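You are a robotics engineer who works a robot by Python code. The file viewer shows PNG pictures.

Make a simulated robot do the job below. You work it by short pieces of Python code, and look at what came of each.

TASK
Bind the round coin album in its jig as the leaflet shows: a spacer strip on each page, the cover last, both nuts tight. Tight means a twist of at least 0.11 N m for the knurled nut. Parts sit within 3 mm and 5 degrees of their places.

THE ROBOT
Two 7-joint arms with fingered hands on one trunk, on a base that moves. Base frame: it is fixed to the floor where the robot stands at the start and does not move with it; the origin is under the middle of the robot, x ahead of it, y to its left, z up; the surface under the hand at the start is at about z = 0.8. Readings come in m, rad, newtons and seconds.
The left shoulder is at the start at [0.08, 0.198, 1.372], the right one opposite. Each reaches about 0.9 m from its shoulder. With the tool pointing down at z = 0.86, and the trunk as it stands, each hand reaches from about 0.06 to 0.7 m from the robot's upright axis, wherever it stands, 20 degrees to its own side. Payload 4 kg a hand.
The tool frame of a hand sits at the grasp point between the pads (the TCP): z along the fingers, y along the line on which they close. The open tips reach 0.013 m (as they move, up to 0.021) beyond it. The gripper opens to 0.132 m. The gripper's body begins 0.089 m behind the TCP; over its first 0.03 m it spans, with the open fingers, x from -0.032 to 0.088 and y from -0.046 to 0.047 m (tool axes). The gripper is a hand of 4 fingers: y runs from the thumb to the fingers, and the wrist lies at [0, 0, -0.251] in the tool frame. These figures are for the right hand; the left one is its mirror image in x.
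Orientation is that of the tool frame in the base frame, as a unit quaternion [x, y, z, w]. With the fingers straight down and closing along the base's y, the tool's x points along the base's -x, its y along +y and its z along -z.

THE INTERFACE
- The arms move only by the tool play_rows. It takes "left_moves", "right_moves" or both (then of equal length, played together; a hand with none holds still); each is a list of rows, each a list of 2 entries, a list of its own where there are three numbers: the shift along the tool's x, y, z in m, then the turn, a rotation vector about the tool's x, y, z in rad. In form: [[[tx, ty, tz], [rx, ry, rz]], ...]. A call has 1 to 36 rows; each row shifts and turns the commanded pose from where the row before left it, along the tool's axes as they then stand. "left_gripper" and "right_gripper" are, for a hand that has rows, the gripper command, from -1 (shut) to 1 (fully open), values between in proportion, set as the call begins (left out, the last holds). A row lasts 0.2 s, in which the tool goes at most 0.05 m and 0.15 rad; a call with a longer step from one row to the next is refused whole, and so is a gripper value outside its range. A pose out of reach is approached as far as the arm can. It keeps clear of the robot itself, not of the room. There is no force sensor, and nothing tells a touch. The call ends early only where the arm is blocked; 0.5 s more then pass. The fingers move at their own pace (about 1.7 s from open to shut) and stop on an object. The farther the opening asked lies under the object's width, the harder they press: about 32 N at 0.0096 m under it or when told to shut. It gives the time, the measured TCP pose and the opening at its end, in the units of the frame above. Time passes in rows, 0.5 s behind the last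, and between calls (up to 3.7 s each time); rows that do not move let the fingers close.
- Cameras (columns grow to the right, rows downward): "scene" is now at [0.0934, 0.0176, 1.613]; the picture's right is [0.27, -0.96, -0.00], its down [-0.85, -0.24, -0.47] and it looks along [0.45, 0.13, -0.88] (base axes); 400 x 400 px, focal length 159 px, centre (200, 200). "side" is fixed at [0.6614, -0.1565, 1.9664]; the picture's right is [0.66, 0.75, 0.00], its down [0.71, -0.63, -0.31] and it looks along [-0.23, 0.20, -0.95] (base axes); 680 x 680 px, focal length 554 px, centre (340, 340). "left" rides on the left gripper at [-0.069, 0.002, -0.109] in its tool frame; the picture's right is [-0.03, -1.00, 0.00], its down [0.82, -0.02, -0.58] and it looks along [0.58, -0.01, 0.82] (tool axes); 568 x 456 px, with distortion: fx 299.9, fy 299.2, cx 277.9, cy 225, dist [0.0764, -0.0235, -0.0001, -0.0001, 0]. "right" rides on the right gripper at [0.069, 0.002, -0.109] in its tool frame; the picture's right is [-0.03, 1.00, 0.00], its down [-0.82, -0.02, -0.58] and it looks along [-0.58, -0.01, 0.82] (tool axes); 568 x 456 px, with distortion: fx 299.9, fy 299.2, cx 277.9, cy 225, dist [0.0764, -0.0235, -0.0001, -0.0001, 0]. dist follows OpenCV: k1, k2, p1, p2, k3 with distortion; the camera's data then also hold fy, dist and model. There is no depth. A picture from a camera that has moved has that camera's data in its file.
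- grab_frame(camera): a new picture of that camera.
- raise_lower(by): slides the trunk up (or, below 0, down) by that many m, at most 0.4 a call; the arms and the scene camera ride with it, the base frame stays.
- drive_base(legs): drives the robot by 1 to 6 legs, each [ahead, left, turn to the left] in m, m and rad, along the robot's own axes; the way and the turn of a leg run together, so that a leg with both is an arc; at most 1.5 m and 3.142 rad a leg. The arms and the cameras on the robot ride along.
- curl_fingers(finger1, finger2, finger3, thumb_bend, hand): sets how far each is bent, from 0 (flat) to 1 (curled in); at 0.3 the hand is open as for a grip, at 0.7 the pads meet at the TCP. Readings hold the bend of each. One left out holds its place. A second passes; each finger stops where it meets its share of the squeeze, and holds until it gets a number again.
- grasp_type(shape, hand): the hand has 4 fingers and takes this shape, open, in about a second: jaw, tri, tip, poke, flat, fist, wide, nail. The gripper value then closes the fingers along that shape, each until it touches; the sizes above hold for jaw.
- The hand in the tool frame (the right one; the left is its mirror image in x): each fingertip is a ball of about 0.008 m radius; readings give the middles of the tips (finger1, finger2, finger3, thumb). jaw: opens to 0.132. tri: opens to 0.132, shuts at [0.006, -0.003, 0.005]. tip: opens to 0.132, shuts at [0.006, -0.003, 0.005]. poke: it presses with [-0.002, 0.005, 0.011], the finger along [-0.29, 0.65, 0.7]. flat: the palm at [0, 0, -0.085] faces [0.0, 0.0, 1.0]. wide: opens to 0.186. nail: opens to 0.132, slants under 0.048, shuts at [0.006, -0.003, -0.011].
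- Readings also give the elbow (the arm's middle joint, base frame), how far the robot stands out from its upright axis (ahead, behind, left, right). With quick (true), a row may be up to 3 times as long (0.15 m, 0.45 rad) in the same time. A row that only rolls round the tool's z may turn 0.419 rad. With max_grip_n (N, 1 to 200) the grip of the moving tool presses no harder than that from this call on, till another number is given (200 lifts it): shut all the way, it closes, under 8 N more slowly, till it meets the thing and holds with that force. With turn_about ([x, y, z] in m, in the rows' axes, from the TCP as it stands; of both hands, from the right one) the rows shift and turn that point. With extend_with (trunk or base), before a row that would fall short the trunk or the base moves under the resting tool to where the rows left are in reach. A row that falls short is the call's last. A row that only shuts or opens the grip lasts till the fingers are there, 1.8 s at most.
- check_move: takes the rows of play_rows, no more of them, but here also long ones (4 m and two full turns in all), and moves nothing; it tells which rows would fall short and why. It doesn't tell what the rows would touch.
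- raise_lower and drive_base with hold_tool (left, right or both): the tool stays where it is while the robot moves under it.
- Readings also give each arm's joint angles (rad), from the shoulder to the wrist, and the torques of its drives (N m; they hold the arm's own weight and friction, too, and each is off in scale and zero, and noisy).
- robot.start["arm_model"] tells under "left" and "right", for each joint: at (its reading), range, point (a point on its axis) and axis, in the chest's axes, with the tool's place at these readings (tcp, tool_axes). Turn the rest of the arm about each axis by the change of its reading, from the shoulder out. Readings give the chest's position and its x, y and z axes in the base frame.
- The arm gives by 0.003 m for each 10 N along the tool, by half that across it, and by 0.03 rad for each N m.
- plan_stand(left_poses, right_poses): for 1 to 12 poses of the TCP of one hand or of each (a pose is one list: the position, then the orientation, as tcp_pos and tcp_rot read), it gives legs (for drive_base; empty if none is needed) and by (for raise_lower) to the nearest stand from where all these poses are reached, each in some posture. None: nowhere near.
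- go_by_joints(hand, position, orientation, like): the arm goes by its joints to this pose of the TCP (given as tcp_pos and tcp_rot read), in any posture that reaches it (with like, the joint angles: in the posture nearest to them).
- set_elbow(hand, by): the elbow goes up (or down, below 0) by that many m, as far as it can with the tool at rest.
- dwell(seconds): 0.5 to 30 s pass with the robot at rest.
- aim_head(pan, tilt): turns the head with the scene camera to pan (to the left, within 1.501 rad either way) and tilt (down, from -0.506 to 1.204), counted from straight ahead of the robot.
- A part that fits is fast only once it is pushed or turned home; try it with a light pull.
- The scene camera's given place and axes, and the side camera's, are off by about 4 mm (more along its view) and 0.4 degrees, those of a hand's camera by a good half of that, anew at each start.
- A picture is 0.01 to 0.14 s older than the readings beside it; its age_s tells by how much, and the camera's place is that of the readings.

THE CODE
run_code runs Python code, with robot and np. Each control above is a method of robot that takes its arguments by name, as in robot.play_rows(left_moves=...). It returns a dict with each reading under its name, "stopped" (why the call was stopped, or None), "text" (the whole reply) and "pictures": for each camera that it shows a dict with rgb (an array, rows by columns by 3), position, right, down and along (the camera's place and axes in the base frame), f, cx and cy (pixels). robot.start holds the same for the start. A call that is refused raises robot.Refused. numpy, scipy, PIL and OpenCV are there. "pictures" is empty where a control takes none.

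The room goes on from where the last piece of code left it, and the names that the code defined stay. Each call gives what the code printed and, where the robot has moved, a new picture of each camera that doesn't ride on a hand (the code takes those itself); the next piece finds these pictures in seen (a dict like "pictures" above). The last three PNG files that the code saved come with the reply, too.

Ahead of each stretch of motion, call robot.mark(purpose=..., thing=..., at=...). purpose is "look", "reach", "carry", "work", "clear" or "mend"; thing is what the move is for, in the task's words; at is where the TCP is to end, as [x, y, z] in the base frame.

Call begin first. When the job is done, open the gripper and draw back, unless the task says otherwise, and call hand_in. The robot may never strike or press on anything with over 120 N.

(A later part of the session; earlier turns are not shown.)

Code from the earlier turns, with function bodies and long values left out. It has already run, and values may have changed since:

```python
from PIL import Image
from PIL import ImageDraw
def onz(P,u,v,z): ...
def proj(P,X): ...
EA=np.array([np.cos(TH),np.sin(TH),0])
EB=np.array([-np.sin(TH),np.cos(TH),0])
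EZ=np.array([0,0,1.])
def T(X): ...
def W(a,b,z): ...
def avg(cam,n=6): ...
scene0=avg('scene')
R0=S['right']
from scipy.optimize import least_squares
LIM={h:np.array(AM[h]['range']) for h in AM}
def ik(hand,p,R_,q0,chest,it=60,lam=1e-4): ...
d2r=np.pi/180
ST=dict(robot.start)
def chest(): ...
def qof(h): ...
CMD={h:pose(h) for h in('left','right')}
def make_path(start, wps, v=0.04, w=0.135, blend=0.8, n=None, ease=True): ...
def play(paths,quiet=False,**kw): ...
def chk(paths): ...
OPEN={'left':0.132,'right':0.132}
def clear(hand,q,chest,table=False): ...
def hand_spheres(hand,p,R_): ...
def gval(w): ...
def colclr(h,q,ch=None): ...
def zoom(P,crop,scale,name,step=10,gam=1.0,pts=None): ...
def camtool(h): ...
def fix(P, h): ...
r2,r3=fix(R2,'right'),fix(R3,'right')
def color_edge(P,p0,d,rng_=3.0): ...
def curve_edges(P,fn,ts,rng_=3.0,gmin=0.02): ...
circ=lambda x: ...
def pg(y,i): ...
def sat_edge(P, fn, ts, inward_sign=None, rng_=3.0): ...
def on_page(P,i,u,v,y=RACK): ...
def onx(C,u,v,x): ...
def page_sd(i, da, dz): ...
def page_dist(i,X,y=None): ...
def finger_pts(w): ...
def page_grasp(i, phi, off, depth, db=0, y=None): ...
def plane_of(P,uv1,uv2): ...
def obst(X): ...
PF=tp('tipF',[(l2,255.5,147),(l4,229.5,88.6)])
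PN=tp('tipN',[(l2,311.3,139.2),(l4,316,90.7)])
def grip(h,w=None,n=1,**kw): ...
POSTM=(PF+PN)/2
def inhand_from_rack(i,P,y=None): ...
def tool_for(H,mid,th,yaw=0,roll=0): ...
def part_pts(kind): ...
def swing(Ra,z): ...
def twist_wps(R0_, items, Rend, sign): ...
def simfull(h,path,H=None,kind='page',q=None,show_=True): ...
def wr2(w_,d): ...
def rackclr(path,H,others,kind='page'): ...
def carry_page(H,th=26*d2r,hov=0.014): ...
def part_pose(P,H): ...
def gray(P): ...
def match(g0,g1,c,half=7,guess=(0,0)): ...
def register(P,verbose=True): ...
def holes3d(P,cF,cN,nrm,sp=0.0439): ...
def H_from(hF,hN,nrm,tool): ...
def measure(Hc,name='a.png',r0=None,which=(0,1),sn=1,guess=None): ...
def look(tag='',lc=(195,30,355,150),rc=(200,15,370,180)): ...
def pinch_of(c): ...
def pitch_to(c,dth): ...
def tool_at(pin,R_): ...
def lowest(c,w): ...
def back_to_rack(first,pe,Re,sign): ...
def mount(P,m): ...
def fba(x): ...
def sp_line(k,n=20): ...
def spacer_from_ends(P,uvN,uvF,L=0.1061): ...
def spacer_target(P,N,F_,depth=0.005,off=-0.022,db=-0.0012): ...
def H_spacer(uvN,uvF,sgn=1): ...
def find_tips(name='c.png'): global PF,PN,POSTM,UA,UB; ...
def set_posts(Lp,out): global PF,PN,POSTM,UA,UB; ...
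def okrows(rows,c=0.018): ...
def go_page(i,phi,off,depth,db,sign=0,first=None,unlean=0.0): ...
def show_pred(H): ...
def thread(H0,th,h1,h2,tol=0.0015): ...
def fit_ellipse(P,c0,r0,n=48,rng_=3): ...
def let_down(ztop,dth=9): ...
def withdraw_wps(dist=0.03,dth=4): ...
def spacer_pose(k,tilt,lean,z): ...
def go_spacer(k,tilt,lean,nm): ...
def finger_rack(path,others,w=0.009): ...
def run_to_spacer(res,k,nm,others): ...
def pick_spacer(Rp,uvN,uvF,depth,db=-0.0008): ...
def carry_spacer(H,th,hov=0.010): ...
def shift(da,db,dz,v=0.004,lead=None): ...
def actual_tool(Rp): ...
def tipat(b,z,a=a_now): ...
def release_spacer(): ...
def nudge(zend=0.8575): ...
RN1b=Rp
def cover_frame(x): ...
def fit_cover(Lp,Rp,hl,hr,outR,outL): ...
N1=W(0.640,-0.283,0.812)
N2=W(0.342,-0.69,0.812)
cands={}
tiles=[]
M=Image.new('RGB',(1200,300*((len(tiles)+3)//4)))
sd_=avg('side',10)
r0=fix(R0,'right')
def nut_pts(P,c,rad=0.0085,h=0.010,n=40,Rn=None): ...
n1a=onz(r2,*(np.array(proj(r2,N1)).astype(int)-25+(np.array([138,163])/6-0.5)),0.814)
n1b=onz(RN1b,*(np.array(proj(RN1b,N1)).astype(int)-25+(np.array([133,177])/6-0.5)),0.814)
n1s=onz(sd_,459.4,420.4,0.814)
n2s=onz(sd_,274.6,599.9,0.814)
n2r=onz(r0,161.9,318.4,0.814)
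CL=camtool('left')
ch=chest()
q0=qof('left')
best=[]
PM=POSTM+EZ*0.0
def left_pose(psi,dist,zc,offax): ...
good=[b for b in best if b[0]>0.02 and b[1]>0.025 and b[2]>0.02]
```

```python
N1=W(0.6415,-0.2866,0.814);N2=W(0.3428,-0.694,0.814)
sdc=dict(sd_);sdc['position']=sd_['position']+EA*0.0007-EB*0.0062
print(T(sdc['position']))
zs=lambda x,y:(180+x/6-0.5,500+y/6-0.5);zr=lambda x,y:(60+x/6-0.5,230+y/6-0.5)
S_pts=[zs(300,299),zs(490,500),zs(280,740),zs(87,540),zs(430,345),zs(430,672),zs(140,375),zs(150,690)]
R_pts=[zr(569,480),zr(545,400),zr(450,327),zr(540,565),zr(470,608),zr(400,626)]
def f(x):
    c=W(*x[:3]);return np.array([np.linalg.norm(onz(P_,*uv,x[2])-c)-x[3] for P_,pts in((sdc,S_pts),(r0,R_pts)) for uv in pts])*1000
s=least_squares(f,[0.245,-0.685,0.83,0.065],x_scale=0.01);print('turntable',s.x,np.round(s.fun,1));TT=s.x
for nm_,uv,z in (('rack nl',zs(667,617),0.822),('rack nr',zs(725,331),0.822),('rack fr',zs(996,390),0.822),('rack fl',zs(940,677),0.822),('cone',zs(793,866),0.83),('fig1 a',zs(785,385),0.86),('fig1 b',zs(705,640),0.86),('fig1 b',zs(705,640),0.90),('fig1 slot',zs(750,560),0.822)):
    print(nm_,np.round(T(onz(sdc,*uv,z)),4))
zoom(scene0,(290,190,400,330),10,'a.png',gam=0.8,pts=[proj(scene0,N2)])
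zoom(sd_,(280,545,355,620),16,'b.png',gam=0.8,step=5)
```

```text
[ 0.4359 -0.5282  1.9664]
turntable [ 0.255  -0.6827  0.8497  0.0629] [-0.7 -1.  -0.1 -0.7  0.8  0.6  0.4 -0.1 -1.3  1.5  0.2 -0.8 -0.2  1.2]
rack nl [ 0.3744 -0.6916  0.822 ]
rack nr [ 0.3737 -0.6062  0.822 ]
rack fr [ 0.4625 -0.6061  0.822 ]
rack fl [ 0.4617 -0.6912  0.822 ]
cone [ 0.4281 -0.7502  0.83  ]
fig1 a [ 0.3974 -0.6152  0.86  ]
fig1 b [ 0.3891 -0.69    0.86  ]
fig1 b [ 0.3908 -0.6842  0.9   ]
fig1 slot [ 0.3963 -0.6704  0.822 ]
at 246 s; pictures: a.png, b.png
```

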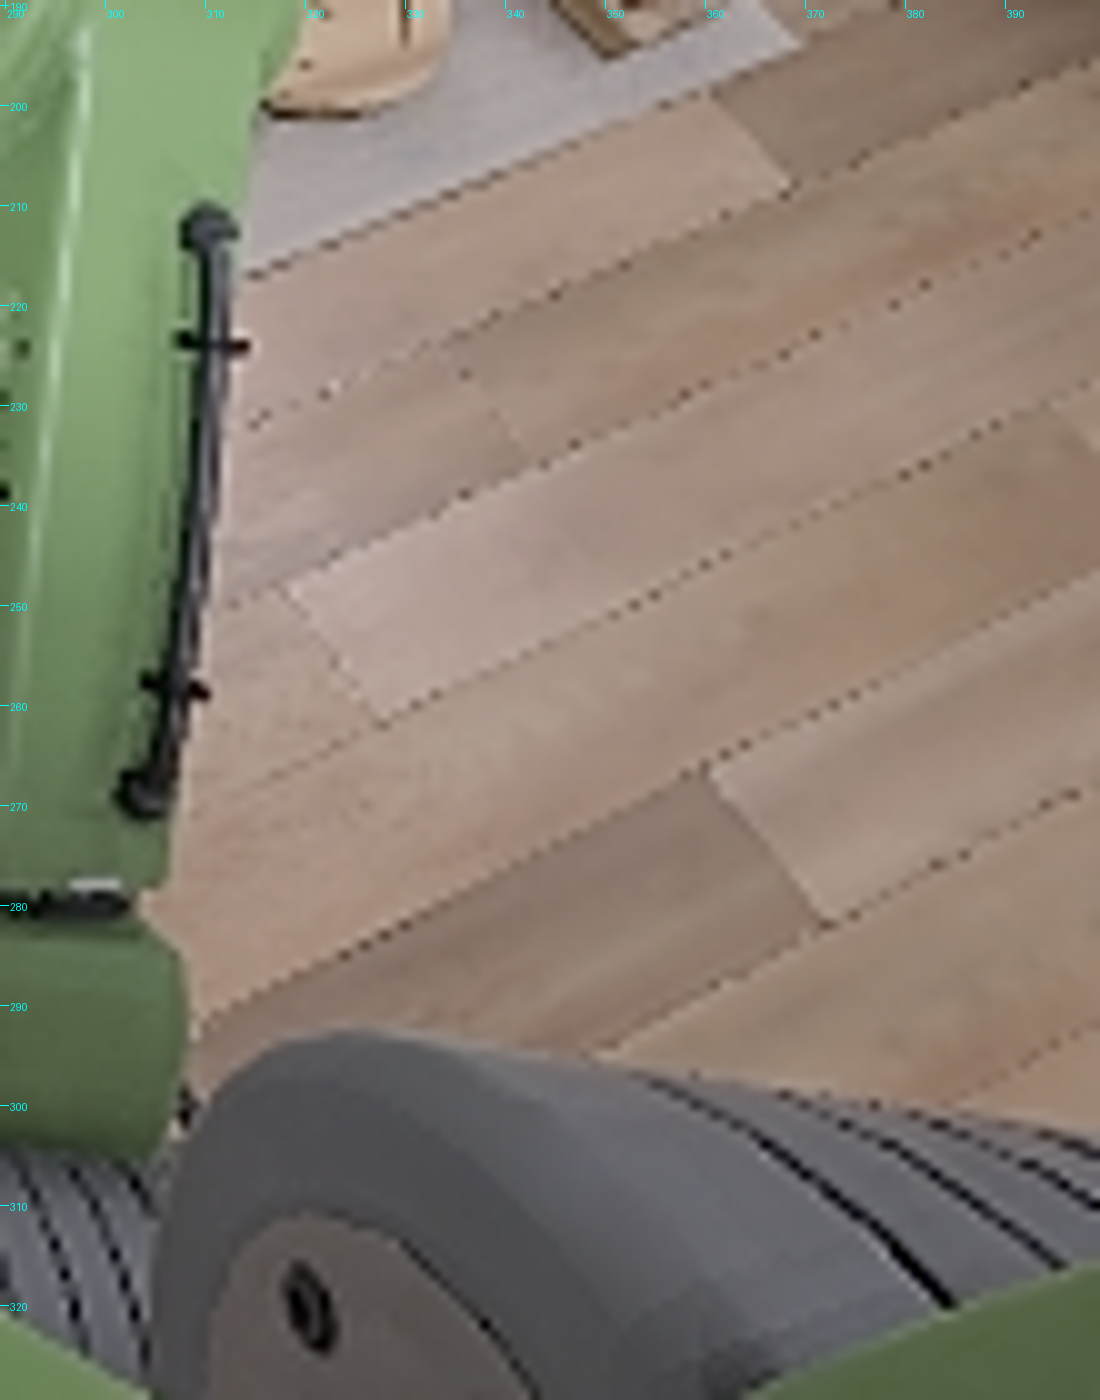

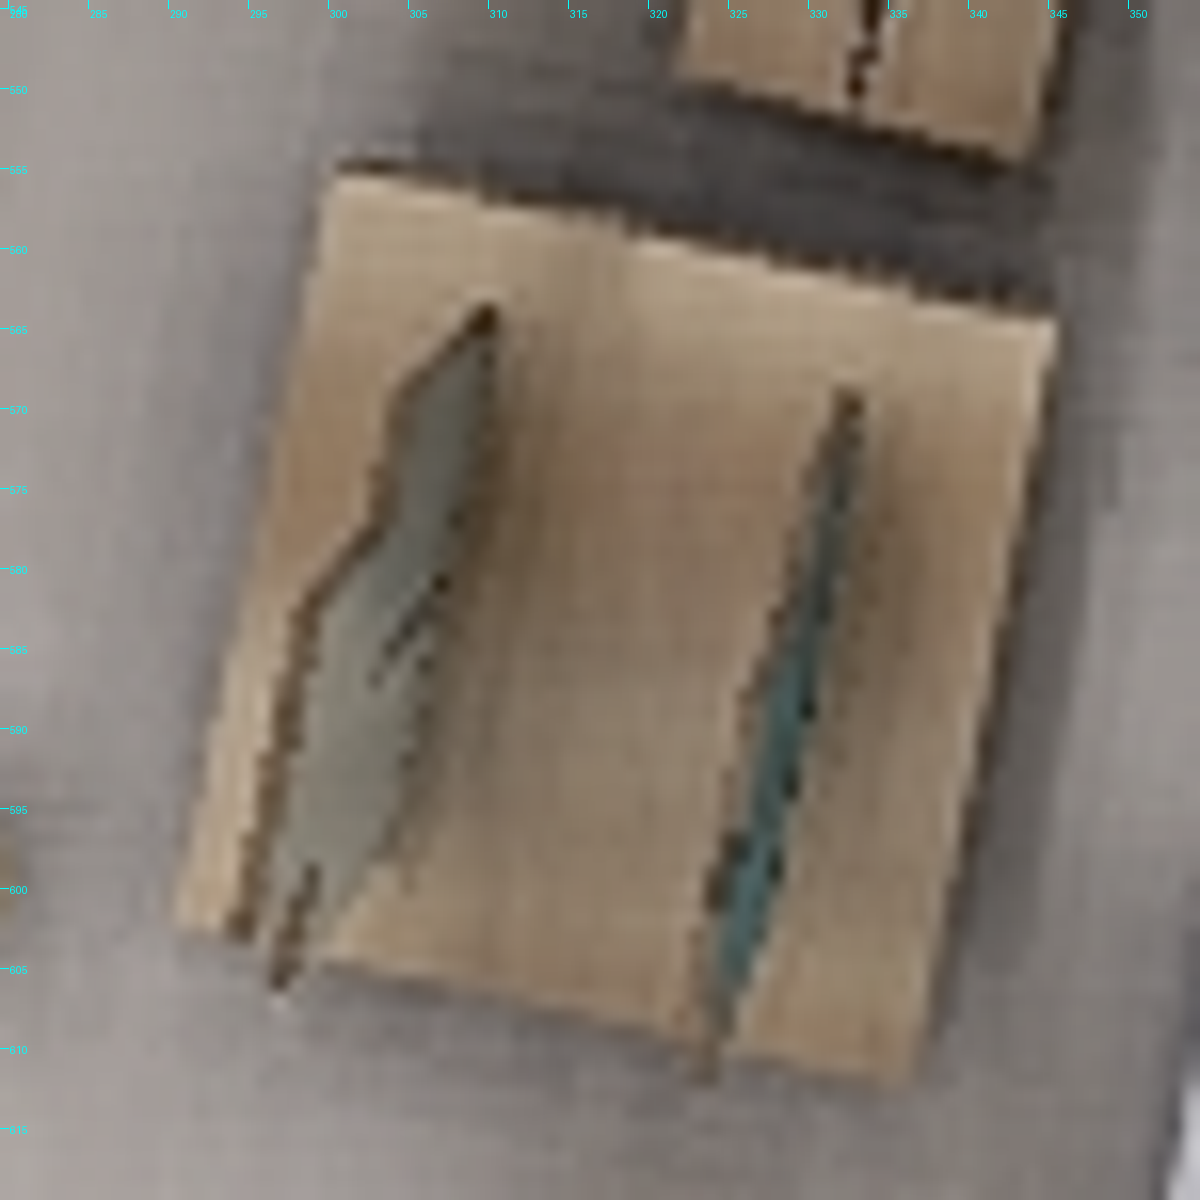

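```python
def d_box(X,lo,hi): return np.linalg.norm(np.maximum(np.maximum(np.array(lo)-X,X-np.array(hi)),0),axis=1)
def d_cyl(X,c,r,z1): return np.hypot(np.maximum(np.hypot(X[:,0]-c[0],X[:,1]-c[1])-r,0),np.maximum(X[:,2]-z1,0))
def small(X):
    return dict(turn=d_cyl(X,TT[:2],0.0635,0.852),srack=d_box(X,(0.3735,-0.692,0.7),(0.463,-0.606,0.826)),card=d_box(X,(0.386,-0.688,0.7),(0.402,-0.614,0.96)),
      card2=d_box(X,(0.43,-0.688,0.7),(0.445,-0.614,0.96)),cone=d_cyl(X,(0.428,-0.748),0.024,0.87),glue=d_cyl(X,(0.44,-0.825),0.025,0.95),
      rack=d_box(X,(0.493,-0.612,0.7),(0.622,-0.338,0.826)),foot=d_box(X,(0.46,-0.24,0.7),(0.66,0.19,0.809)),turn2=d_cyl(X,(0.30,-0.86),0.085,0.86))
PINCH=np.array([0.018,0,0.0055])
def nut_tool(c,az,tau,pinch=PINCH):
    # az: direction (from +a toward +b) in which the hand leans and the camera stands; c: pinch point
    u=np.cos(az)*EA+np.sin(az)*EB;z=-np.sin(tau)*u-np.cos(tau)*EZ;x=np.cos(tau)*u-np.sin(tau)*EZ;R_=np.column_stack([x,np.cross(z,x),z])
    return c-R_@pinch,R_
def hand_clr(c,w):
    Pn,rr=finger_pts(w);C,r_=hand_spheres('right',*c);X=T(np.vstack([c[0]+Pn@c[1].T,C[:8]]));rr=np.r_[rr,r_[:8]]
    o=small(X);o2=obst(X);o2.pop('table');o.update(o2);k=min(o,key=lambda k:(o[k]-rr).min());return round(float((o[k]-rr).min()),4),k,int((o[k]-rr).argmin())
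qn=[0.9,0.6,0.2,0.6,0.5,-1.5,-1.7];OPEN['right']=0.027
chH=(chest()[0]+EZ*0.025,chest()[1])
for nm_,N_,azs in(('n2',N2,range(150,241,10)),('n1',N1,range(180,261,10))):
    out=[]
    for az in azs:
        for tau in (8,12,16,20,24,28,32):
            c=nut_tool(N_-EZ*0.0005,az*d2r,tau*d2r);hc=hand_clr(c,0.027)
            if hc[0]<0.0: continue
            for lab,ch in(('now',chest()),('hi',chH)):
                q,e=ik('right',*c,qn,ch,it=200)
                if e<5e-4: out.append((nm_,az,tau,lab,hc,clear('right',q,ch),colclr('right',q,ch),np.round(q,2)))
    for o in out:
        if o[4][0]>0.002 and o[5][0]>-0.01: print(o)
```

```text
(0.003, 'alb', 31), np.float64(0.148), array([ 0.3 ,  0.51,  0.23,  0.65,  0.4 , -1.31, -1.31]))
('n1', 180, 16, 'hi', (0.006, 'alb', 96), (0.003, 'alb', 31), np.float64(0.161), array([ 0.3 ,  0.6 ,  0.13,  0.55,  0.35, -1.17, -1.36]))
('n1', 180, 20, 'now', (0.0067, 'alb', 97), (-0.002, 'circ', 26), np.float64(0.134), array([ 0.31,  0.41,  0.27,  0.74,  0.39, -1.26, -1.33]))
('n1', 180, 20, 'hi', (0.0067, 'alb', 97), (0.007, 'alb', 1), np.float64(0.145), array([ 0.31,  0.48,  0.19,  0.66,  0.35, -1.15, -1.38]))
('n1', 180, 24, 'hi', (0.0083, 'alb', 97), (0.003, 'circ', 26), np.float64(0.131), array([ 0.31,  0.39,  0.22,  0.74,  0.35, -1.1 , -1.4 ]))
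('n1', 180, 28, 'hi', (0.0083, 'alb', 98), (-0.007, 'circ', 27), np.float64(0.12), array([ 0.31,  0.32,  0.24,  0.81,  0.34, -1.03, -1.43]))
('n1', 190, 8, 'now', (0.0053, 'alb', 96), (0.002, 'alb', 31), np.float64(0.193), array([ 0.3 ,  0.85, -0.  ,  0.37,  0.4 , -1.28, -1.5 ]))
('n1', 190, 12, 'now', (0.0082, 'alb', 96), (0.005, 'alb', 31), np.float64(0.168), array([ 0.31,  0.65,  0.15,  0.53,  0.44, -1.33, -1.5 ]))
('n1', 190, 12, 'hi', (0.0082, 'alb', 96), (0.005, 'alb', 31), np.float64(0.188), array([ 0.31,  0.81, -0.02,  0.39,  0.38, -1.14, -1.57]))
('n1', 190, 16, 'now', (0.0143, 'alb', 96), (0.012, 'alb', 31), np.float64(0.151), array([ 0.32,  0.52,  0.22,  0.64,  0.46, -1.32, -1.52]))
('n1', 190, 16, 'hi', (0.0143, 'alb', 96), (0.012, 'alb', 31), np.float64(0.164), array([ 0.32,  0.62,  0.11,  0.55,  0.42, -1.18, -1.58]))
('n1', 190, 20, 'now', (0.0156, 'foot', 76), (0.0, 'circ', 26), np.float64(0.137), array([ 0.33,  0.43,  0.26,  0.73,  0.47, -1.28, -1.55]))
('n1', 190, 20, 'hi', (0.0156, 'foot', 76), (0.016, 'wall', 8), np.float64(0.148), array([ 0.33,  0.5 ,  0.17,  0.65,  0.44, -1.16, -1.6 ]))
('n1', 190, 24, 'hi', (0.0147, 'rack', 58), (0.005, 'circ', 26), np.float64(0.135), array([ 0.34,  0.41,  0.2 ,  0.73,  0.46, -1.11, -1.64]))
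('n1', 190, 28, 'hi', (0.013, 'rack', 58), (-0.005, 'circ', 26), np.float64(0.124), array([ 0.35,  0.34,  0.22,  0.79,  0.47, -1.05, -1.69]))
('n1', 200, 8, 'now', (0.0055, 'wall', 100), (0.005, 'alb', 31), np.float64(0.196), array([ 0.31,  0.88, -0.03,  0.36,  0.43, -1.28, -1.69]))
('n1', 200, 12, 'now', (0.011, 'wall', 7), (0.01, 'wall', 9), np.float64(0.171), array([ 0.32,  0.67,  0.13,  0.52,  0.48, -1.34, -1.7 ]))
('n1', 200, 12, 'hi', (0.011, 'wall', 7), (0.01, 'wall', 9), np.float64(0.194), array([ 0.32,  0.86, -0.07,  0.36,  0.42, -1.13, -1.79]))
('n1', 200, 16, 'now', (0.0128, 'wall', 0), (0.012, 'wall', 9), np.float64(0.155), array([ 0.34,  0.55,  0.19,  0.63,  0.52, -1.33, -1.72]))
('n1', 200, 16, 'hi', (0.0128, 'wall', 0), (0.012, 'wall', 9), np.float64(0.169), array([ 0.34,  0.65,  0.08,  0.52,  0.48, -1.19, -1.79]))
('n1', 200, 20, 'now', (0.0135, 'wall', 0), (0.005, 'circ', 26), np.float64(0.142), array([ 0.35,  0.46,  0.24,  0.71,  0.55, -1.3 , -1.76]))
('n1', 200, 20, 'hi', (0.0135, 'wall', 0), (0.014, 'wall', 8), np.float64(0.153), array([ 0.35,  0.54,  0.14,  0.62,  0.52, -1.18, -1.83]))
('n1', 200, 24, 'hi', (0.0144, 'wall', 0), (0.01, 'circ', 26), np.float64(0.141), array([ 0.37,  0.45,  0.18,  0.7 ,  0.56, -1.14, -1.87]))
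('n1', 200, 28, 'hi', (0.0155, 'wall', 0), (-0.002, 'circ', 26), np.float64(0.131), array([ 0.39,  0.39,  0.2 ,  0.76,  0.6 , -1.09, -1.93]))
('n1', 210, 8, 'now', (0.0038, 'wall', 15), (0.003, 'wall', 10), np.float64(0.2), array([ 0.31,  0.92, -0.07,  0.34,  0.45, -1.27, -1.89]))
('n1', 210, 12, 'now', (0.0071, 'wall', 15), (0.007, 'wall', 10), np.float64(0.176), array([ 0.33,  0.7 ,  0.1 ,  0.5 ,  0.52, -1.34, -1.89]))
('n1', 210, 16, 'now', (0.0094, 'wall', 7), (0.009, 'wall', 9), np.float64(0.161), array([ 0.35,  0.59,  0.17,  0.6 ,  0.57, -1.34, -1.92]))
('n1', 210, 16, 'hi', (0.0094, 'wall', 7), (0.009, 'wall', 9), np.float64(0.176), array([ 0.35,  0.71,  0.04,  0.48,  0.53, -1.19, -2.  ]))
('n1', 210, 20, 'now', (0.0111, 'wall', 7), (0.011, 'wall', 9), np.float64(0.149), array([ 0.37,  0.51,  0.21,  0.67,  0.62, -1.33, -1.97]))
('n1', 210, 20, 'hi', (0.0111, 'wall', 7), (0.011, 'wall', 9), np.float64(0.162), array([ 0.37,  0.6 ,  0.1 ,  0.58,  0.59, -1.2 , -2.04]))
('n1', 210, 24, 'now', (0.013, 'wall', 7), (-0.004, 'circ', 26), np.float64(0.139), array([ 0.4 ,  0.44,  0.23,  0.73,  0.67, -1.29, -2.02]))
('n1', 210, 24, 'hi', (0.013, 'wall', 7), (0.013, 'wall', 9), np.float64(0.151), array([ 0.4 ,  0.52,  0.14,  0.65,  0.64, -1.18, -2.1 ]))
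('n1', 210, 28, 'hi', (0.0144, 'wall', 0), (0.005, 'circ', 26), np.float64(0.142), array([ 0.42,  0.45,  0.16,  0.7 ,  0.7 , -1.14, -2.16]))
('n1', 210, 32, 'hi', (0.0155, 'wall', 0), (-0.004, 'circ', 26), np.float64(0.135), array([ 0.44,  0.41,  0.17,  0.74,  0.77, -1.11, -2.24]))
('n1', 220, 12, 'now', (0.0032, 'wall', 15), (0.003, 'wall', 10), np.float64(0.182), array([ 0.34,  0.75,  0.06,  0.47,  0.55, -1.35, -2.09]))
('n1', 220, 16, 'now', (0.0063, 'wall', 15), (0.006, 'wall', 10), np.float64(0.169), array([ 0.37,  0.65,  0.13,  0.56,  0.62, -1.36, -2.12]))
('n1', 220, 16, 'hi', (0.0063, 'wall', 15), (0.006, 'wall', 10), np.float64(0.189), array([ 0.37,  0.81, -0.04,  0.4 ,  0.57, -1.18, -2.22]))
('n1', 220, 20, 'now', (0.0088, 'wall', 7), (0.009, 'wall', 9), np.float64(0.158), array([ 0.39,  0.57,  0.16,  0.62,  0.68, -1.35, -2.17]))
('n1', 220, 20, 'hi', (0.0088, 'wall', 7), (0.009, 'wall', 9), np.float64(0.174), array([ 0.39,  0.68,  0.05,  0.5 ,  0.65, -1.21, -2.26]))
('n1', 220, 24, 'now', (0.0105, 'wall', 7), (0.008, 'circ', 26), np.float64(0.15), array([ 0.42,  0.51,  0.19,  0.67,  0.74, -1.33, -2.22]))
('n1', 220, 24, 'hi', (0.0105, 'wall', 7), (0.01, 'wall', 9), np.float64(0.164), array([ 0.42,  0.61,  0.08,  0.57,  0.72, -1.2 , -2.31]))
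('n1', 220, 28, 'now', (0.0122, 'wall', 7), (-0.004, 'circ', 26), np.float64(0.143), array([ 0.44,  0.46,  0.2 ,  0.71,  0.8 , -1.31, -2.28]))
('n1', 220, 28, 'hi', (0.0122, 'wall', 7), (0.012, 'wall', 9), np.float64(0.156), array([ 0.44,  0.55,  0.1 ,  0.61,  0.79, -1.19, -2.38]))
('n1', 220, 32, 'hi', (0.0141, 'wall', 7), (0.008, 'circ', 26), np.float64(0.151), array([ 0.47,  0.51,  0.11,  0.64,  0.86, -1.17, -2.45]))
('n1', 230, 16, 'now', (0.0033, 'wall', 15), (0.004, 'wall', 10), np.float64(0.179), array([ 0.38,  0.72,  0.07,  0.49,  0.65, -1.37, -2.32]))
('n1', 230, 20, 'now', (0.0059, 'wall', 15), (0.007, 'wall', 10), np.float64(0.17), array([ 0.4 ,  0.66,  0.11,  0.55,  0.72, -1.37, -2.36]))
('n1', 230, 20, 'hi', (0.0059, 'wall', 15), (0.007, 'wall', 10), np.float64(0.193), array([ 0.4 ,  0.84, -0.08,  0.38,  0.69, -1.18, -2.5 ]))
('n1', 230, 24, 'now', (0.0086, 'wall', 15), (0.009, 'wall', 10), np.float64(0.164), array([ 0.43,  0.61,  0.12,  0.59,  0.79, -1.36, -2.42]))
('n1', 230, 24, 'hi', (0.0086, 'wall', 15), (0.009, 'wall', 10), np.float64(0.183), array([ 0.43,  0.76, -0.02,  0.44,  0.77, -1.2 , -2.54]))
('n1', 230, 28, 'now', (0.0107, 'wall', 7), (0.011, 'wall', 9), np.float64(0.16), array([ 0.46,  0.58,  0.13,  0.61,  0.87, -1.35, -2.48]))
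('n1', 230, 28, 'hi', (0.0107, 'wall', 7), (0.011, 'wall', 9), np.float64(0.178), array([ 0.46,  0.71, -0.  ,  0.48,  0.85, -1.2 , -2.61]))
('n1', 230, 32, 'now', (0.0122, 'wall', 7), (0.004, 'circ', 26), np.float64(0.157), array([ 0.49,  0.55,  0.13,  0.63,  0.94, -1.34, -2.55]))
('n1', 230, 32, 'hi', (0.0122, 'wall', 7), (0.013, 'wall', 9), np.float64(0.175), array([ 0.49,  0.69, -0.  ,  0.49,  0.94, -1.2 , -2.68]))
('n1', 240, 20, 'now', (0.0038, 'wall', 15), (0.005, 'wall', 10), np.float64(0.187), array([ 0.41,  0.79,  0.01,  0.44,  0.75, -1.36, -2.57]))
('n1', 240, 24, 'now', (0.0059, 'wall', 15), (0.007, 'wall', 10), np.float64(0.184), array([ 0.44,  0.76,  0.02,  0.46,  0.83, -1.37, -2.63]))
('n1', 240, 28, 'now', (0.0081, 'wall', 15), (0.009, 'wall', 10), np.float64(0.182), array([ 0.47,  0.75,  0.02,  0.47,  0.91, -1.36, -2.7 ]))
('n1', 240, 32, 'now', (0.0102, 'wall', 15), (0.011, 'wall', 10), np.float64(0.183), array([ 0.5 ,  0.75, -0.  ,  0.46,  0.99, -1.35, -2.77]))
at 246 s; pictures: none, as the robot has not moved
```

```python
out=[]
for az in range(140,251,10):
    for tau in (8,12,16,20,24,28,32):
        c=nut_tool(N2-EZ*0.0005,az*d2r,tau*d2r);hc=hand_clr(c,0.026)
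        q,e=ik('right',*c,qn,chest(),it=200)
        out.append((hc[0],az,tau,hc[1:],round(e,4),clear('right',q,chest()),np.round(q,2)))
out.sort(key=lambda o:-o[0])
for o in out[:16]: print(o)
```

```text
(-0.0032, 170, 28, ('srack', 24), np.float64(0.0002), (0.059, 'table', 4), array([ 1.42,  0.29,  0.3 ,  0.86,  0.86, -1.44, -2.3 ]))
(-0.0032, 180, 28, ('srack', 24), np.float64(0.0), (0.059, 'table', 4), array([ 1.44,  0.38,  0.25,  0.78,  0.92, -1.51, -2.47]))
(-0.0034, 160, 28, ('turn', 62), np.float64(0.0001), (0.059, 'table', 4), array([ 1.4 ,  0.22,  0.33,  0.93,  0.78, -1.37, -2.12]))
(-0.0041, 200, 12, ('card', 100), np.float64(0.0), (0.064, 'table', 4), array([ 1.32,  0.58,  0.16,  0.63,  0.7 , -1.62, -2.59]))
(-0.0046, 190, 24, ('srack', 24), np.float64(0.0), (0.061, 'table', 4), array([ 1.41,  0.49,  0.21,  0.69,  0.89, -1.57, -2.58]))
(-0.0049, 170, 32, ('turn', 103), np.float64(0.0), (0.057, 'table', 4), array([ 1.45,  0.27,  0.29,  0.88,  0.93, -1.41, -2.37]))
(-0.0049, 180, 32, ('turn', 103), np.float64(0.0), (0.057, 'table', 4), array([ 1.47,  0.37,  0.24,  0.78,  0.99, -1.49, -2.54]))
(-0.0051, 200, 16, ('turn', 85), np.float64(0.0), (0.064, 'table', 4), array([ 1.35,  0.58,  0.16,  0.63,  0.77, -1.61, -2.64]))
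(-0.0054, 160, 24, ('srack', 24), np.float64(0.0), (0.061, 'table', 4), array([ 1.37,  0.26,  0.33,  0.89,  0.73, -1.42, -2.06]))
(-0.0054, 170, 24, ('srack', 24), np.float64(0.0001), (0.061, 'table', 4), array([ 1.39,  0.32,  0.3 ,  0.84,  0.8 , -1.47, -2.24]))
(-0.0054, 180, 24, ('srack', 24), np.float64(0.0), (0.061, 'table', 4), array([ 1.4 ,  0.39,  0.26,  0.77,  0.85, -1.53, -2.41]))
(-0.0062, 160, 32, ('turn', 62), np.float64(0.0001), (0.057, 'table', 4), array([ 1.42,  0.18,  0.33,  0.95,  0.84, -1.33, -2.2 ]))
(-0.0067, 190, 28, ('turn', 86), np.float64(0.0001), (0.059, 'table', 4), array([ 1.45,  0.49,  0.19,  0.68,  0.96, -1.56, -2.64]))
(-0.0068, 190, 20, ('srack', 24), np.float64(0.0), (0.063, 'table', 4), array([ 1.38,  0.49,  0.21,  0.69,  0.82, -1.58, -2.53]))
(-0.0073, 150, 20, ('srack', 24), np.float64(0.0), (0.058, 'circ', 29), array([ 1.32,  0.26,  0.34,  0.88,  0.61, -1.42, -1.81]))
(-0.0073, 150, 24, ('turn', 61), np.float64(0.0), (0.06, 'circ', 29), array([ 1.34,  0.21,  0.35,  0.93,  0.65, -1.36, -1.87]))
at 246 s; pictures: none, as the robot has not moved
```

```python
AZ2,TAU2=175*d2r,22*d2r
pN,RN=nut_tool(N2-EZ*0.0005,AZ2,TAU2);ph=pN-EA*0.02+EZ*0.085
wd=withdraw_wps(0.02,2)
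items=[wr2((0.30,-0.055,1.17),(0.12,0.76,-0.62))+(0.22,),wr2((0.455,-0.13,1.235),(-0.08,0.52,-0.84))+(0.45,),wr2((0.50,-0.29,1.275),(-0.08,0.22,-0.97))+(0.65,),
       wr2((0.45,-0.50,1.285),(0.05,-0.10,-1))+(0.85,),wr2((0.31,-0.655,1.25),(0.26,-0.08,-0.96))+(1.0,)]
wps,tw=twist_wps(wd[-1][1],items,RN,-1);print(tw)
pathR=make_path(CMD['right'],wd+wps+[(ph,RN,0.035)],v=0.045,w=0.143,blend=0.9)
OPEN['right']=0.027
rows=simfull('right',pathR,None,show_=4)
print(min(hand_clr(c,0.027) for c in pathR[8:]))
pL,RL=left_pose(50*d2r,0.19,1.02,26*d2r)
pathL=make_path(CMD['left'],[(CMD['left'][0]+EZ*0.02-EA*0.01,CMD['left'][1]),(pL,RL)],v=0.02,w=0.08,blend=0.9)
rowsL=simfull('left',pathL,None,show_=0);print(np.round(rowsL[-1][7],2),T(pL))
r=chk({'right':pathR,'left':[CMD['left']]*10+pathL})
```

```text
-3.0758747675353493
0 [0.284 0.155 0.873] (0.029, 'circ', 31) part 9 0 col 0.064 e 0.000 dq 0.01 [-0.64 -0.86  1.36  0.71  1.1  -0.62  2.05]
4 [0.288 0.137 0.925] (0.04, 'circ', 31) part 9 0 col 0.058 e 0.000 dq 0.07 [-0.59 -1.07  1.57  0.81  1.   -0.76  2.15]
8 [0.325 0.135 0.999] (0.052, 'circ', 31) part 9 0 col 0.059 e 0.000 dq 0.10 [-0.48 -1.04  1.64  0.96  1.   -1.1   1.84]
12 [0.392 0.058 1.018] (0.046, 'circ', 2) part 9 0 col 0.028 e 0.000 dq 0.16 [-0.18 -0.73  1.63  0.81  1.21 -1.76  1.49]
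16 [ 0.448 -0.069  1.025] (0.062, 'circ', 10) part 9 0 col 0.013 e 0.000 dq 0.12 [ 0.06 -0.44  1.61  0.62  1.3  -2.27  1.12]
20 [ 0.477 -0.242  1.031] (0.064, 'alb', 13) part 9 0 col 0.023 e 0.000 dq 0.14 [ 0.35 -0.28  1.52  0.64  1.29 -2.6   0.61]
24 [ 0.469 -0.417  1.034] (0.078, 'circ', 18) part 9 0 col 0.049 e 0.000 dq 0.18 [ 0.64 -0.12  1.21  0.9   1.17 -2.73 -0.03]
28 [ 0.429 -0.583  1.025] (0.034, 'circ', 5) part 9 0 col 0.09 e 0.000 dq 0.26 [ 0.99  0.14  0.68  1.28  1.01 -2.51 -0.96]
32 [ 0.357 -0.685  0.961] (0.104, 'circ', 28) part 9 0 col 0.108 e 0.000 dq 0.15 [ 1.34  0.3   0.34  1.28  1.   -2.13 -1.81]
35 [ 0.337 -0.695  0.91 ] (0.11, 'circ', 28) part 9 0 col 0.109 e 0.000 dq 0.02 [ 1.42  0.34  0.22  1.21  0.97 -1.93 -2.03]
rows 36 min clr (0.027, 'circ', 31) part 9 col 0.013 e 0.0001 dq 0.26
(0.0004, 'card', 24)
rows 16 min clr (0.046, 'wallL', 31) part 9 col 0.02 e 0.0001 dq 0.06
[ 1.28 -0.41  0.74  1.14  2.84  2.74  1.51] [0.1847 0.3337 0.9044]
every row is in reach
left fingertips at the last pose, as now bent (base frame): [[-0.035, 0.451, 0.918], [-0.054, 0.452, 0.887], [-0.062, 0.304, 0.887], [-0.043, 0.303, 0.918]]
right fingertips at the last pose, as now bent (base frame): [[0.672, -0.358, 0.904], [0.7, -0.341, 0.918], [0.705, -0.349, 0.918], [0.676, -0.367, 0.905]]
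at 246 s; pictures: scene, side
```

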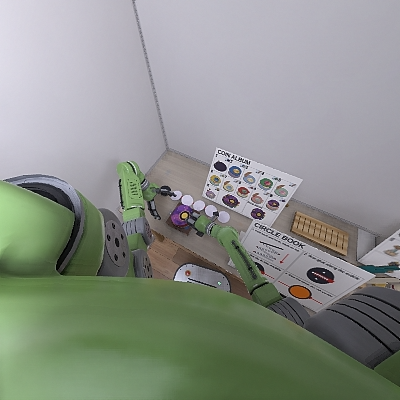

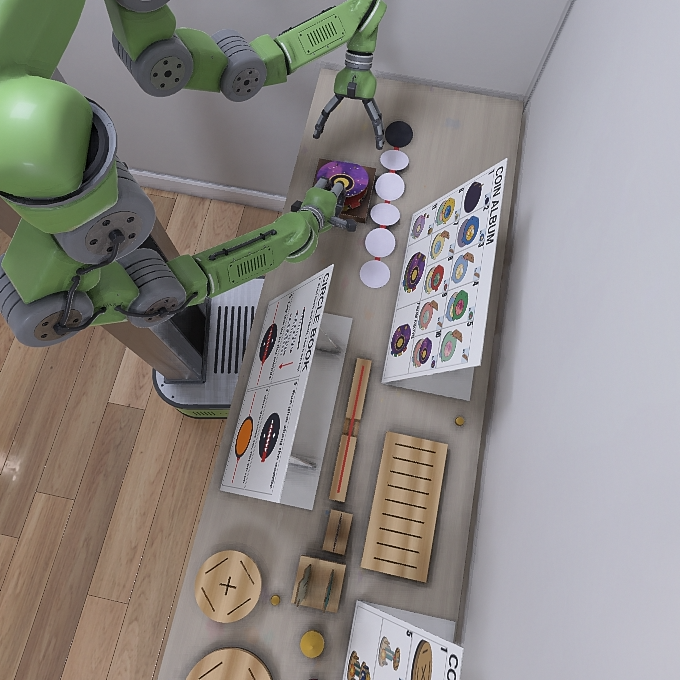

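```python
sc_=avg('scene',8)
line=[W(0.397,-0.648,z) for z in np.arange(0.82,1.05,0.03)]
print([np.round(proj(scene0,X)) for X in line[::3]],[np.round(proj(sc_,X)) for X in line[::3]],[np.round(proj(r0,X)) for X in line[::3]])
u_,v_=proj(scene0,line[3]).astype(int);zoom(scene0,(u_-45,v_-45,u_+45,v_+45),12,'a.png',gam=0.8,pts=[proj(scene0,X) for X in line])
zoom(sc_,(310,220,400,320),12,'b.png',gam=0.8,pts=[proj(sc_,X) for X in line])
zoom(r0,(130,300,260,456),8,'c.png',gam=0.9,pts=[proj(r0,X) for X in line]+[proj(r0,X-EB*0.03) for X in line])
```

```text
[array([277., 187.]), array([284., 177.]), array([292., 167.])] [array([354., 279.]), array([373., 278.]), array([397., 277.])] [array([205., 326.]), array([192., 382.]), array([172., 464.])]
at 246 s; pictures: a.png, b.png, c.png
```

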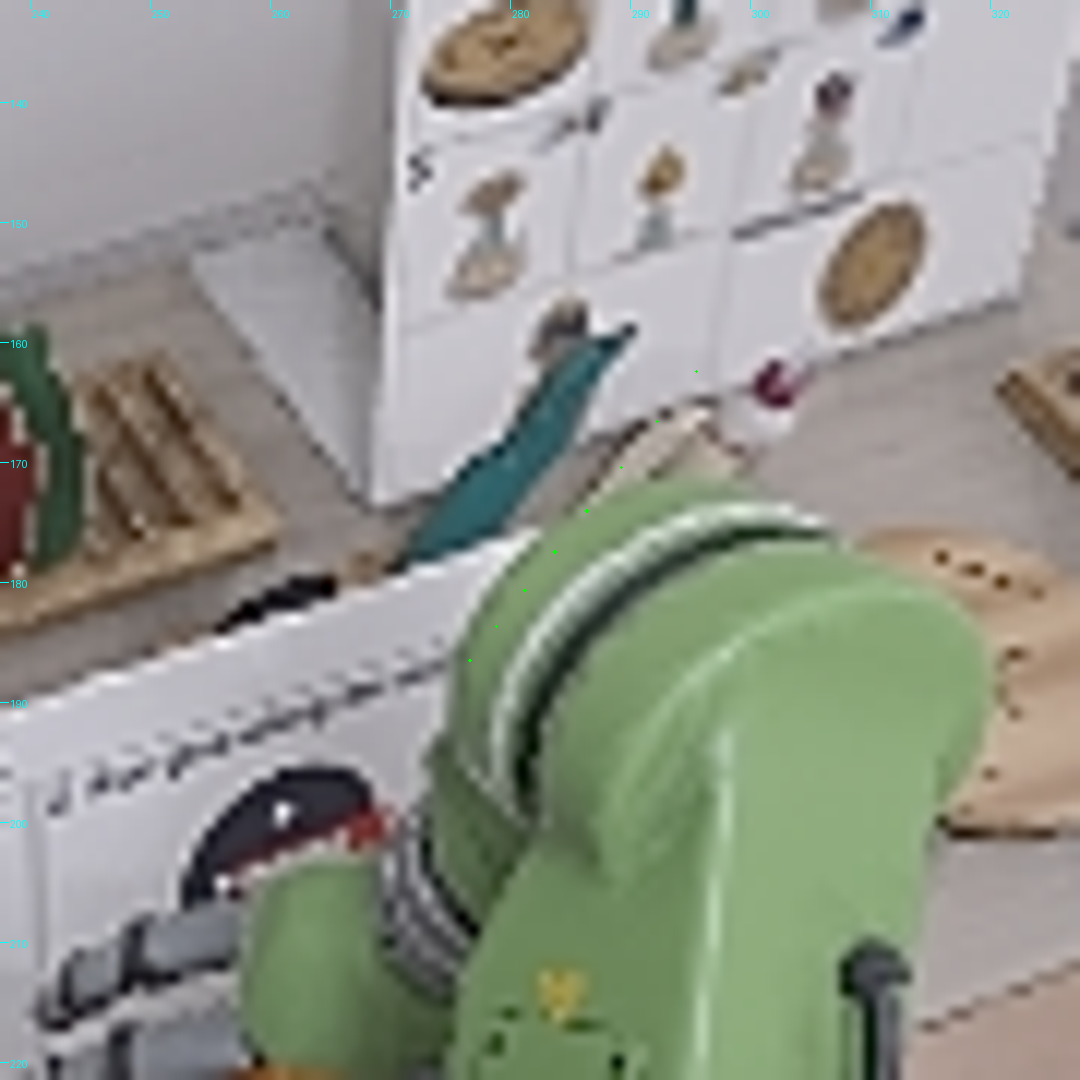

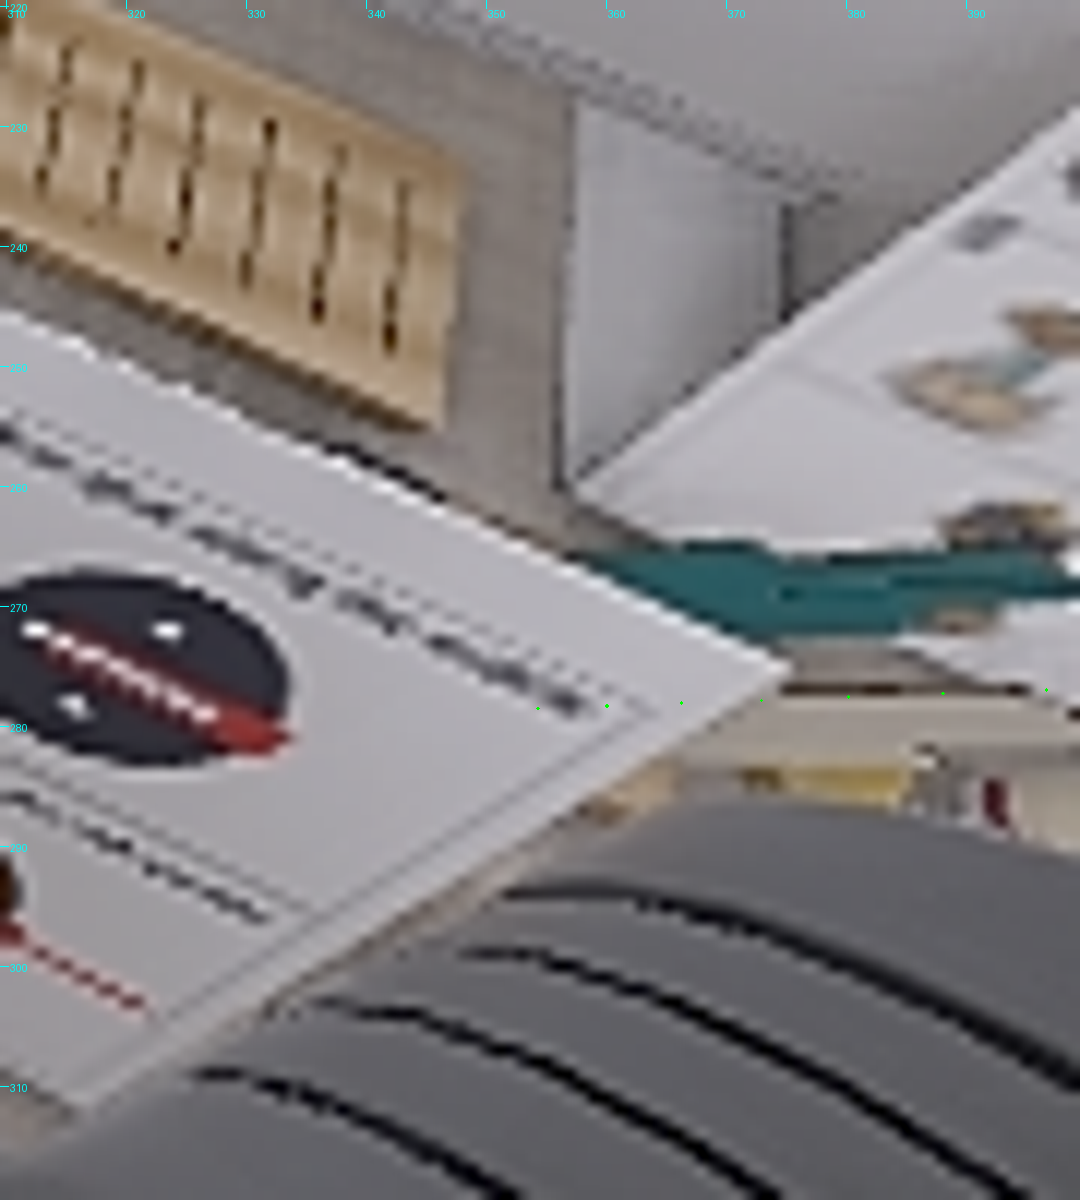

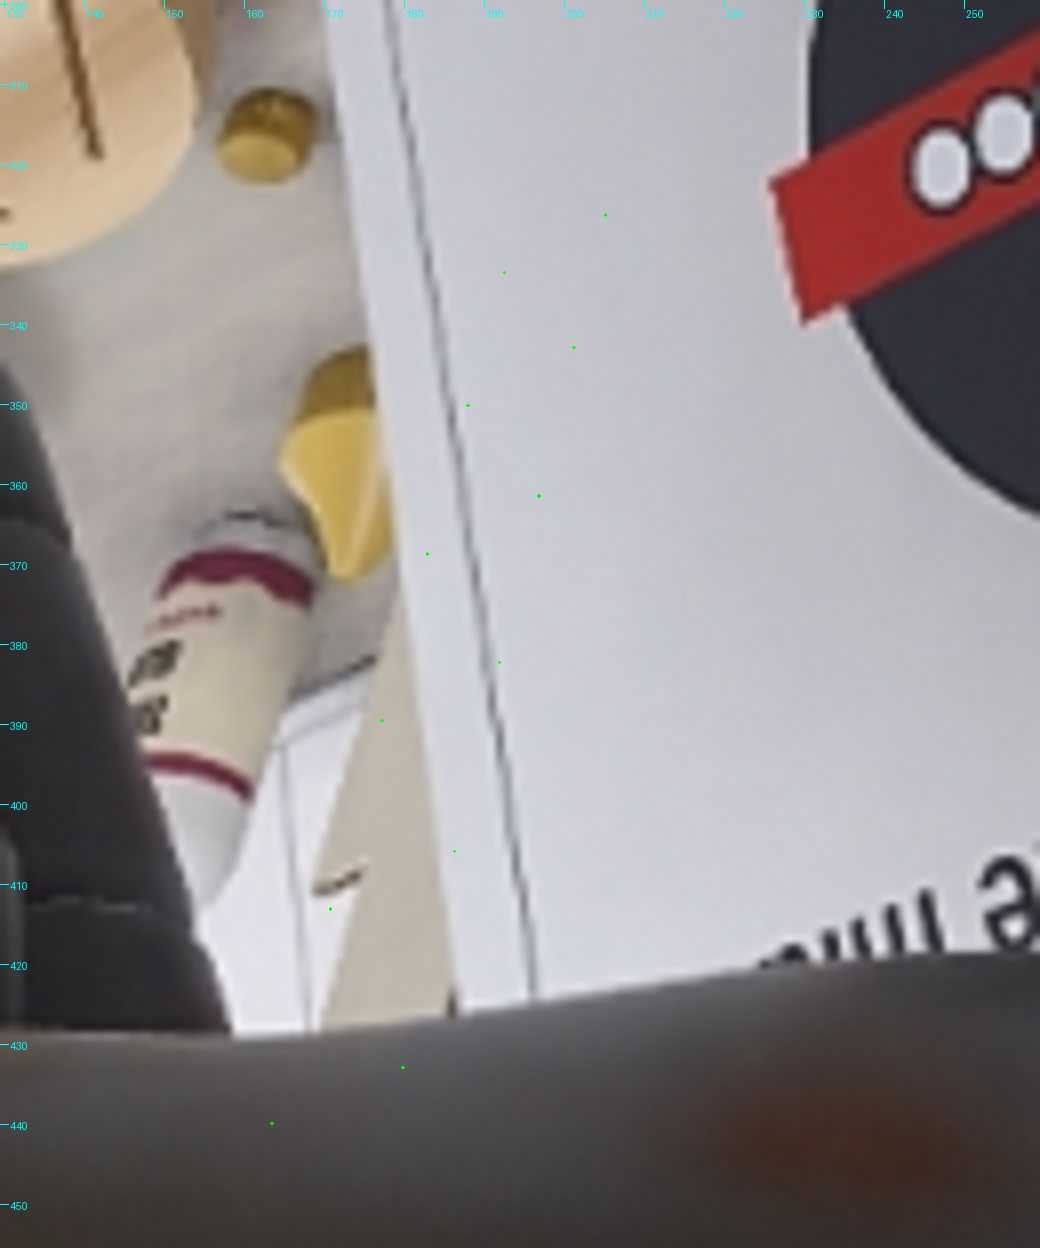

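```python
def small(X):
    return dict(turn=d_cyl(X,TT[:2],0.0635,0.852),srack=d_box(X,(0.3735,-0.692,0.7),(0.463,-0.606,0.826)),card=np.minimum(d_box(X,(0.389,-0.686,0.7),(0.402,-0.614,0.97)),d_box(X,(0.383,-0.675,0.9),(0.398,-0.625,1.04))),
      card2=d_box(X,(0.43,-0.688,0.7),(0.445,-0.614,1.04)),cone=d_cyl(X,(0.428,-0.748),0.024,0.88),glue=d_cyl(X,(0.44,-0.825),0.025,0.98),
      rack=d_box(X,(0.493,-0.612,0.7),(0.622,-0.338,0.826)),foot=d_box(X,(0.46,-0.24,0.7),(0.66,0.19,0.809)),turn2=d_cyl(X,(0.30,-0.86),0.085,0.86))
ph=pN-EA*0.025+EZ*0.085
items=[wr2((0.30,-0.055,1.17),(0.12,0.76,-0.62))+(0.22,),wr2((0.455,-0.13,1.24),(-0.08,0.52,-0.84))+(0.42,),wr2((0.50,-0.29,1.30),(-0.08,0.22,-0.97))+(0.6,),
       wr2((0.46,-0.49,1.335),(0.0,-0.12,-1))+(0.8,),wr2((0.345,-0.615,1.335),(0.16,-0.22,-0.96))+(0.95,),(ph-EA*0.018+EZ*0.155,RN[:,2],1.0)]
wps,tw=twist_wps(wd[-1][1],items,RN,-1);print(tw)
pathR=make_path(CMD['right'],wd+wps+[(ph,RN,0.04)],v=0.046,w=0.143,blend=0.9)
rows=simfull('right',pathR,None,show_=4)
print(sorted([(hand_clr(c,0.027),i) for i,c in enumerate(pathR) if i>7])[:4])
r=chk({'right':pathR,'left':[CMD['left']]*10+pathL})
```

```text
-3.0418861568208118
0 [0.284 0.155 0.873] (0.029, 'circ', 31) part 9 0 col 0.064 e 0.000 dq 0.01 [-0.64 -0.86  1.36  0.71  1.1  -0.62  2.05]
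4 [0.288 0.137 0.924] (0.04, 'circ', 31) part 9 0 col 0.058 e 0.000 dq 0.07 [-0.59 -1.07  1.57  0.81  1.   -0.75  2.15]
8 [0.326 0.135 1.   ] (0.053, 'circ', 31) part 9 0 col 0.059 e 0.000 dq 0.11 [-0.47 -1.04  1.64  0.96  1.   -1.11  1.85]
12 [0.4   0.047 1.022] (0.054, 'circ', 2) part 9 0 col 0.024 e 0.000 dq 0.17 [-0.16 -0.69  1.63  0.8   1.22 -1.83  1.54]
16 [ 0.454 -0.098  1.039] (0.065, 'circ', 10) part 9 0 col 0.013 e 0.000 dq 0.14 [ 0.11 -0.42  1.63  0.62  1.34 -2.39  1.23]
20 [ 0.476 -0.274  1.06 ] (0.089, 'alb', 13) part 9 0 col 0.028 e 0.000 dq 0.12 [ 0.4  -0.25  1.58  0.59  1.37 -2.76  0.78]
24 [ 0.465 -0.453  1.079] (0.081, 'circ', 17) part 9 0 col 0.057 e 0.000 dq 0.19 [ 0.68 -0.07  1.35  0.76  1.21 -2.84  0.09]
28 [ 0.41  -0.62   1.091] (0.085, 'circ', 21) part 9 0 col 0.1 e 0.000 dq 0.25 [ 1.03  0.21  0.76  1.27  1.13 -2.75 -0.8 ]
32 [ 0.322 -0.693  1.045] (0.127, 'circ', 14) part 9 0 col 0.107 e 0.000 dq 0.15 [ 1.44  0.32  0.44  1.37  1.35 -2.52 -1.54]
36 [ 0.332 -0.695  0.917] (0.114, 'circ', 28) part 9 0 col 0.115 e 0.000 dq 0.09 [ 1.43  0.38  0.11  1.3   1.   -1.99 -2.  ]
37 [ 0.332 -0.695  0.91 ] (0.112, 'circ', 28) part 9 0 col 0.115 e 0.000 dq 0.03 [ 1.43  0.38  0.1   1.29  0.99 -1.96 -2.02]
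rows 38 min clr (0.027, 'circ', 31) part 9 col 0.013 e 0.0002 dq 0.25
[((0.0223, 'card', 24), 37), ((0.0231, 'card', 24), 36), ((0.0255, 'card', 24), 35), ((0.0295, 'card', 24), 34)]
every row is in reach
left fingertips at the last pose, as now bent (base frame): [[-0.035, 0.451, 0.918], [-0.054, 0.452, 0.887], [-0.062, 0.304, 0.887], [-0.043, 0.303, 0.917]]
right fingertips at the last pose, as now bent (base frame): [[0.668, -0.362, 0.904], [0.696, -0.344, 0.918], [0.701, -0.352, 0.918], [0.671, -0.37, 0.905]]
at 246 s; pictures: scene, side
```

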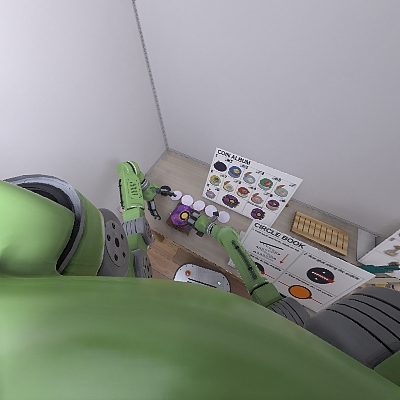

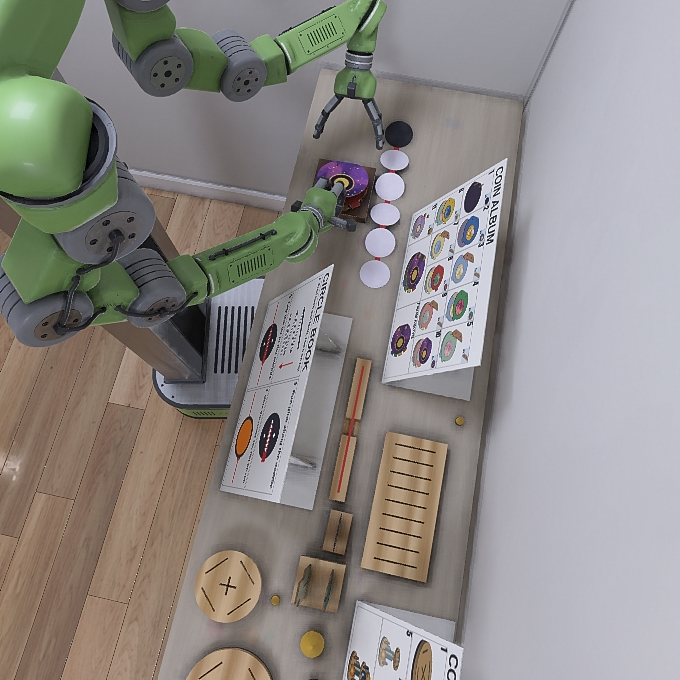

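```python
robot.mark(purpose='clear',thing='cover',at=[float(x) for x in pathR[5][0]])
r=play({'right':[CMD['right']]*2+pathR[:6]},right_gripper=gval(0.014));OPEN['right']=0.014
Lp,out=find_tips();zoom(Lp,(130,0,420,170),4,'a.png',gam=0.6);LC=Lp
Rp=fix(avg('right',3),'right');zoom(Rp,(150,0,480,300),4,'b.png',gam=0.7)
```

```text
left tab [0.2835 0.3118 0.8821] err mm [-1.8  1.4  0.4] mrad [-1. -0.  1.] w 0.1323 q [ 0.6  -0.13  0.82  0.87  2.51  2.6   1.36] clr (0.079, 'wallL', 31)
right tab [0.2939 0.1363 0.9476] err mm [-1.8 -0.5  2.2] mrad [-1. -5. -5.] w 0.014 q [-0.57 -1.11  1.61  0.87  0.98 -0.84  2.11] clr (0.045, 'circ', 31)
t 248.3 chest [-0.0421 -0.0593  1.4031]
reg 6 pts [-1.44 -0.98 -0.04 -1.65  1.46  0.77] res px 0.25
at 248 s; pictures: scene, side, c.png, a.png, b.png
```

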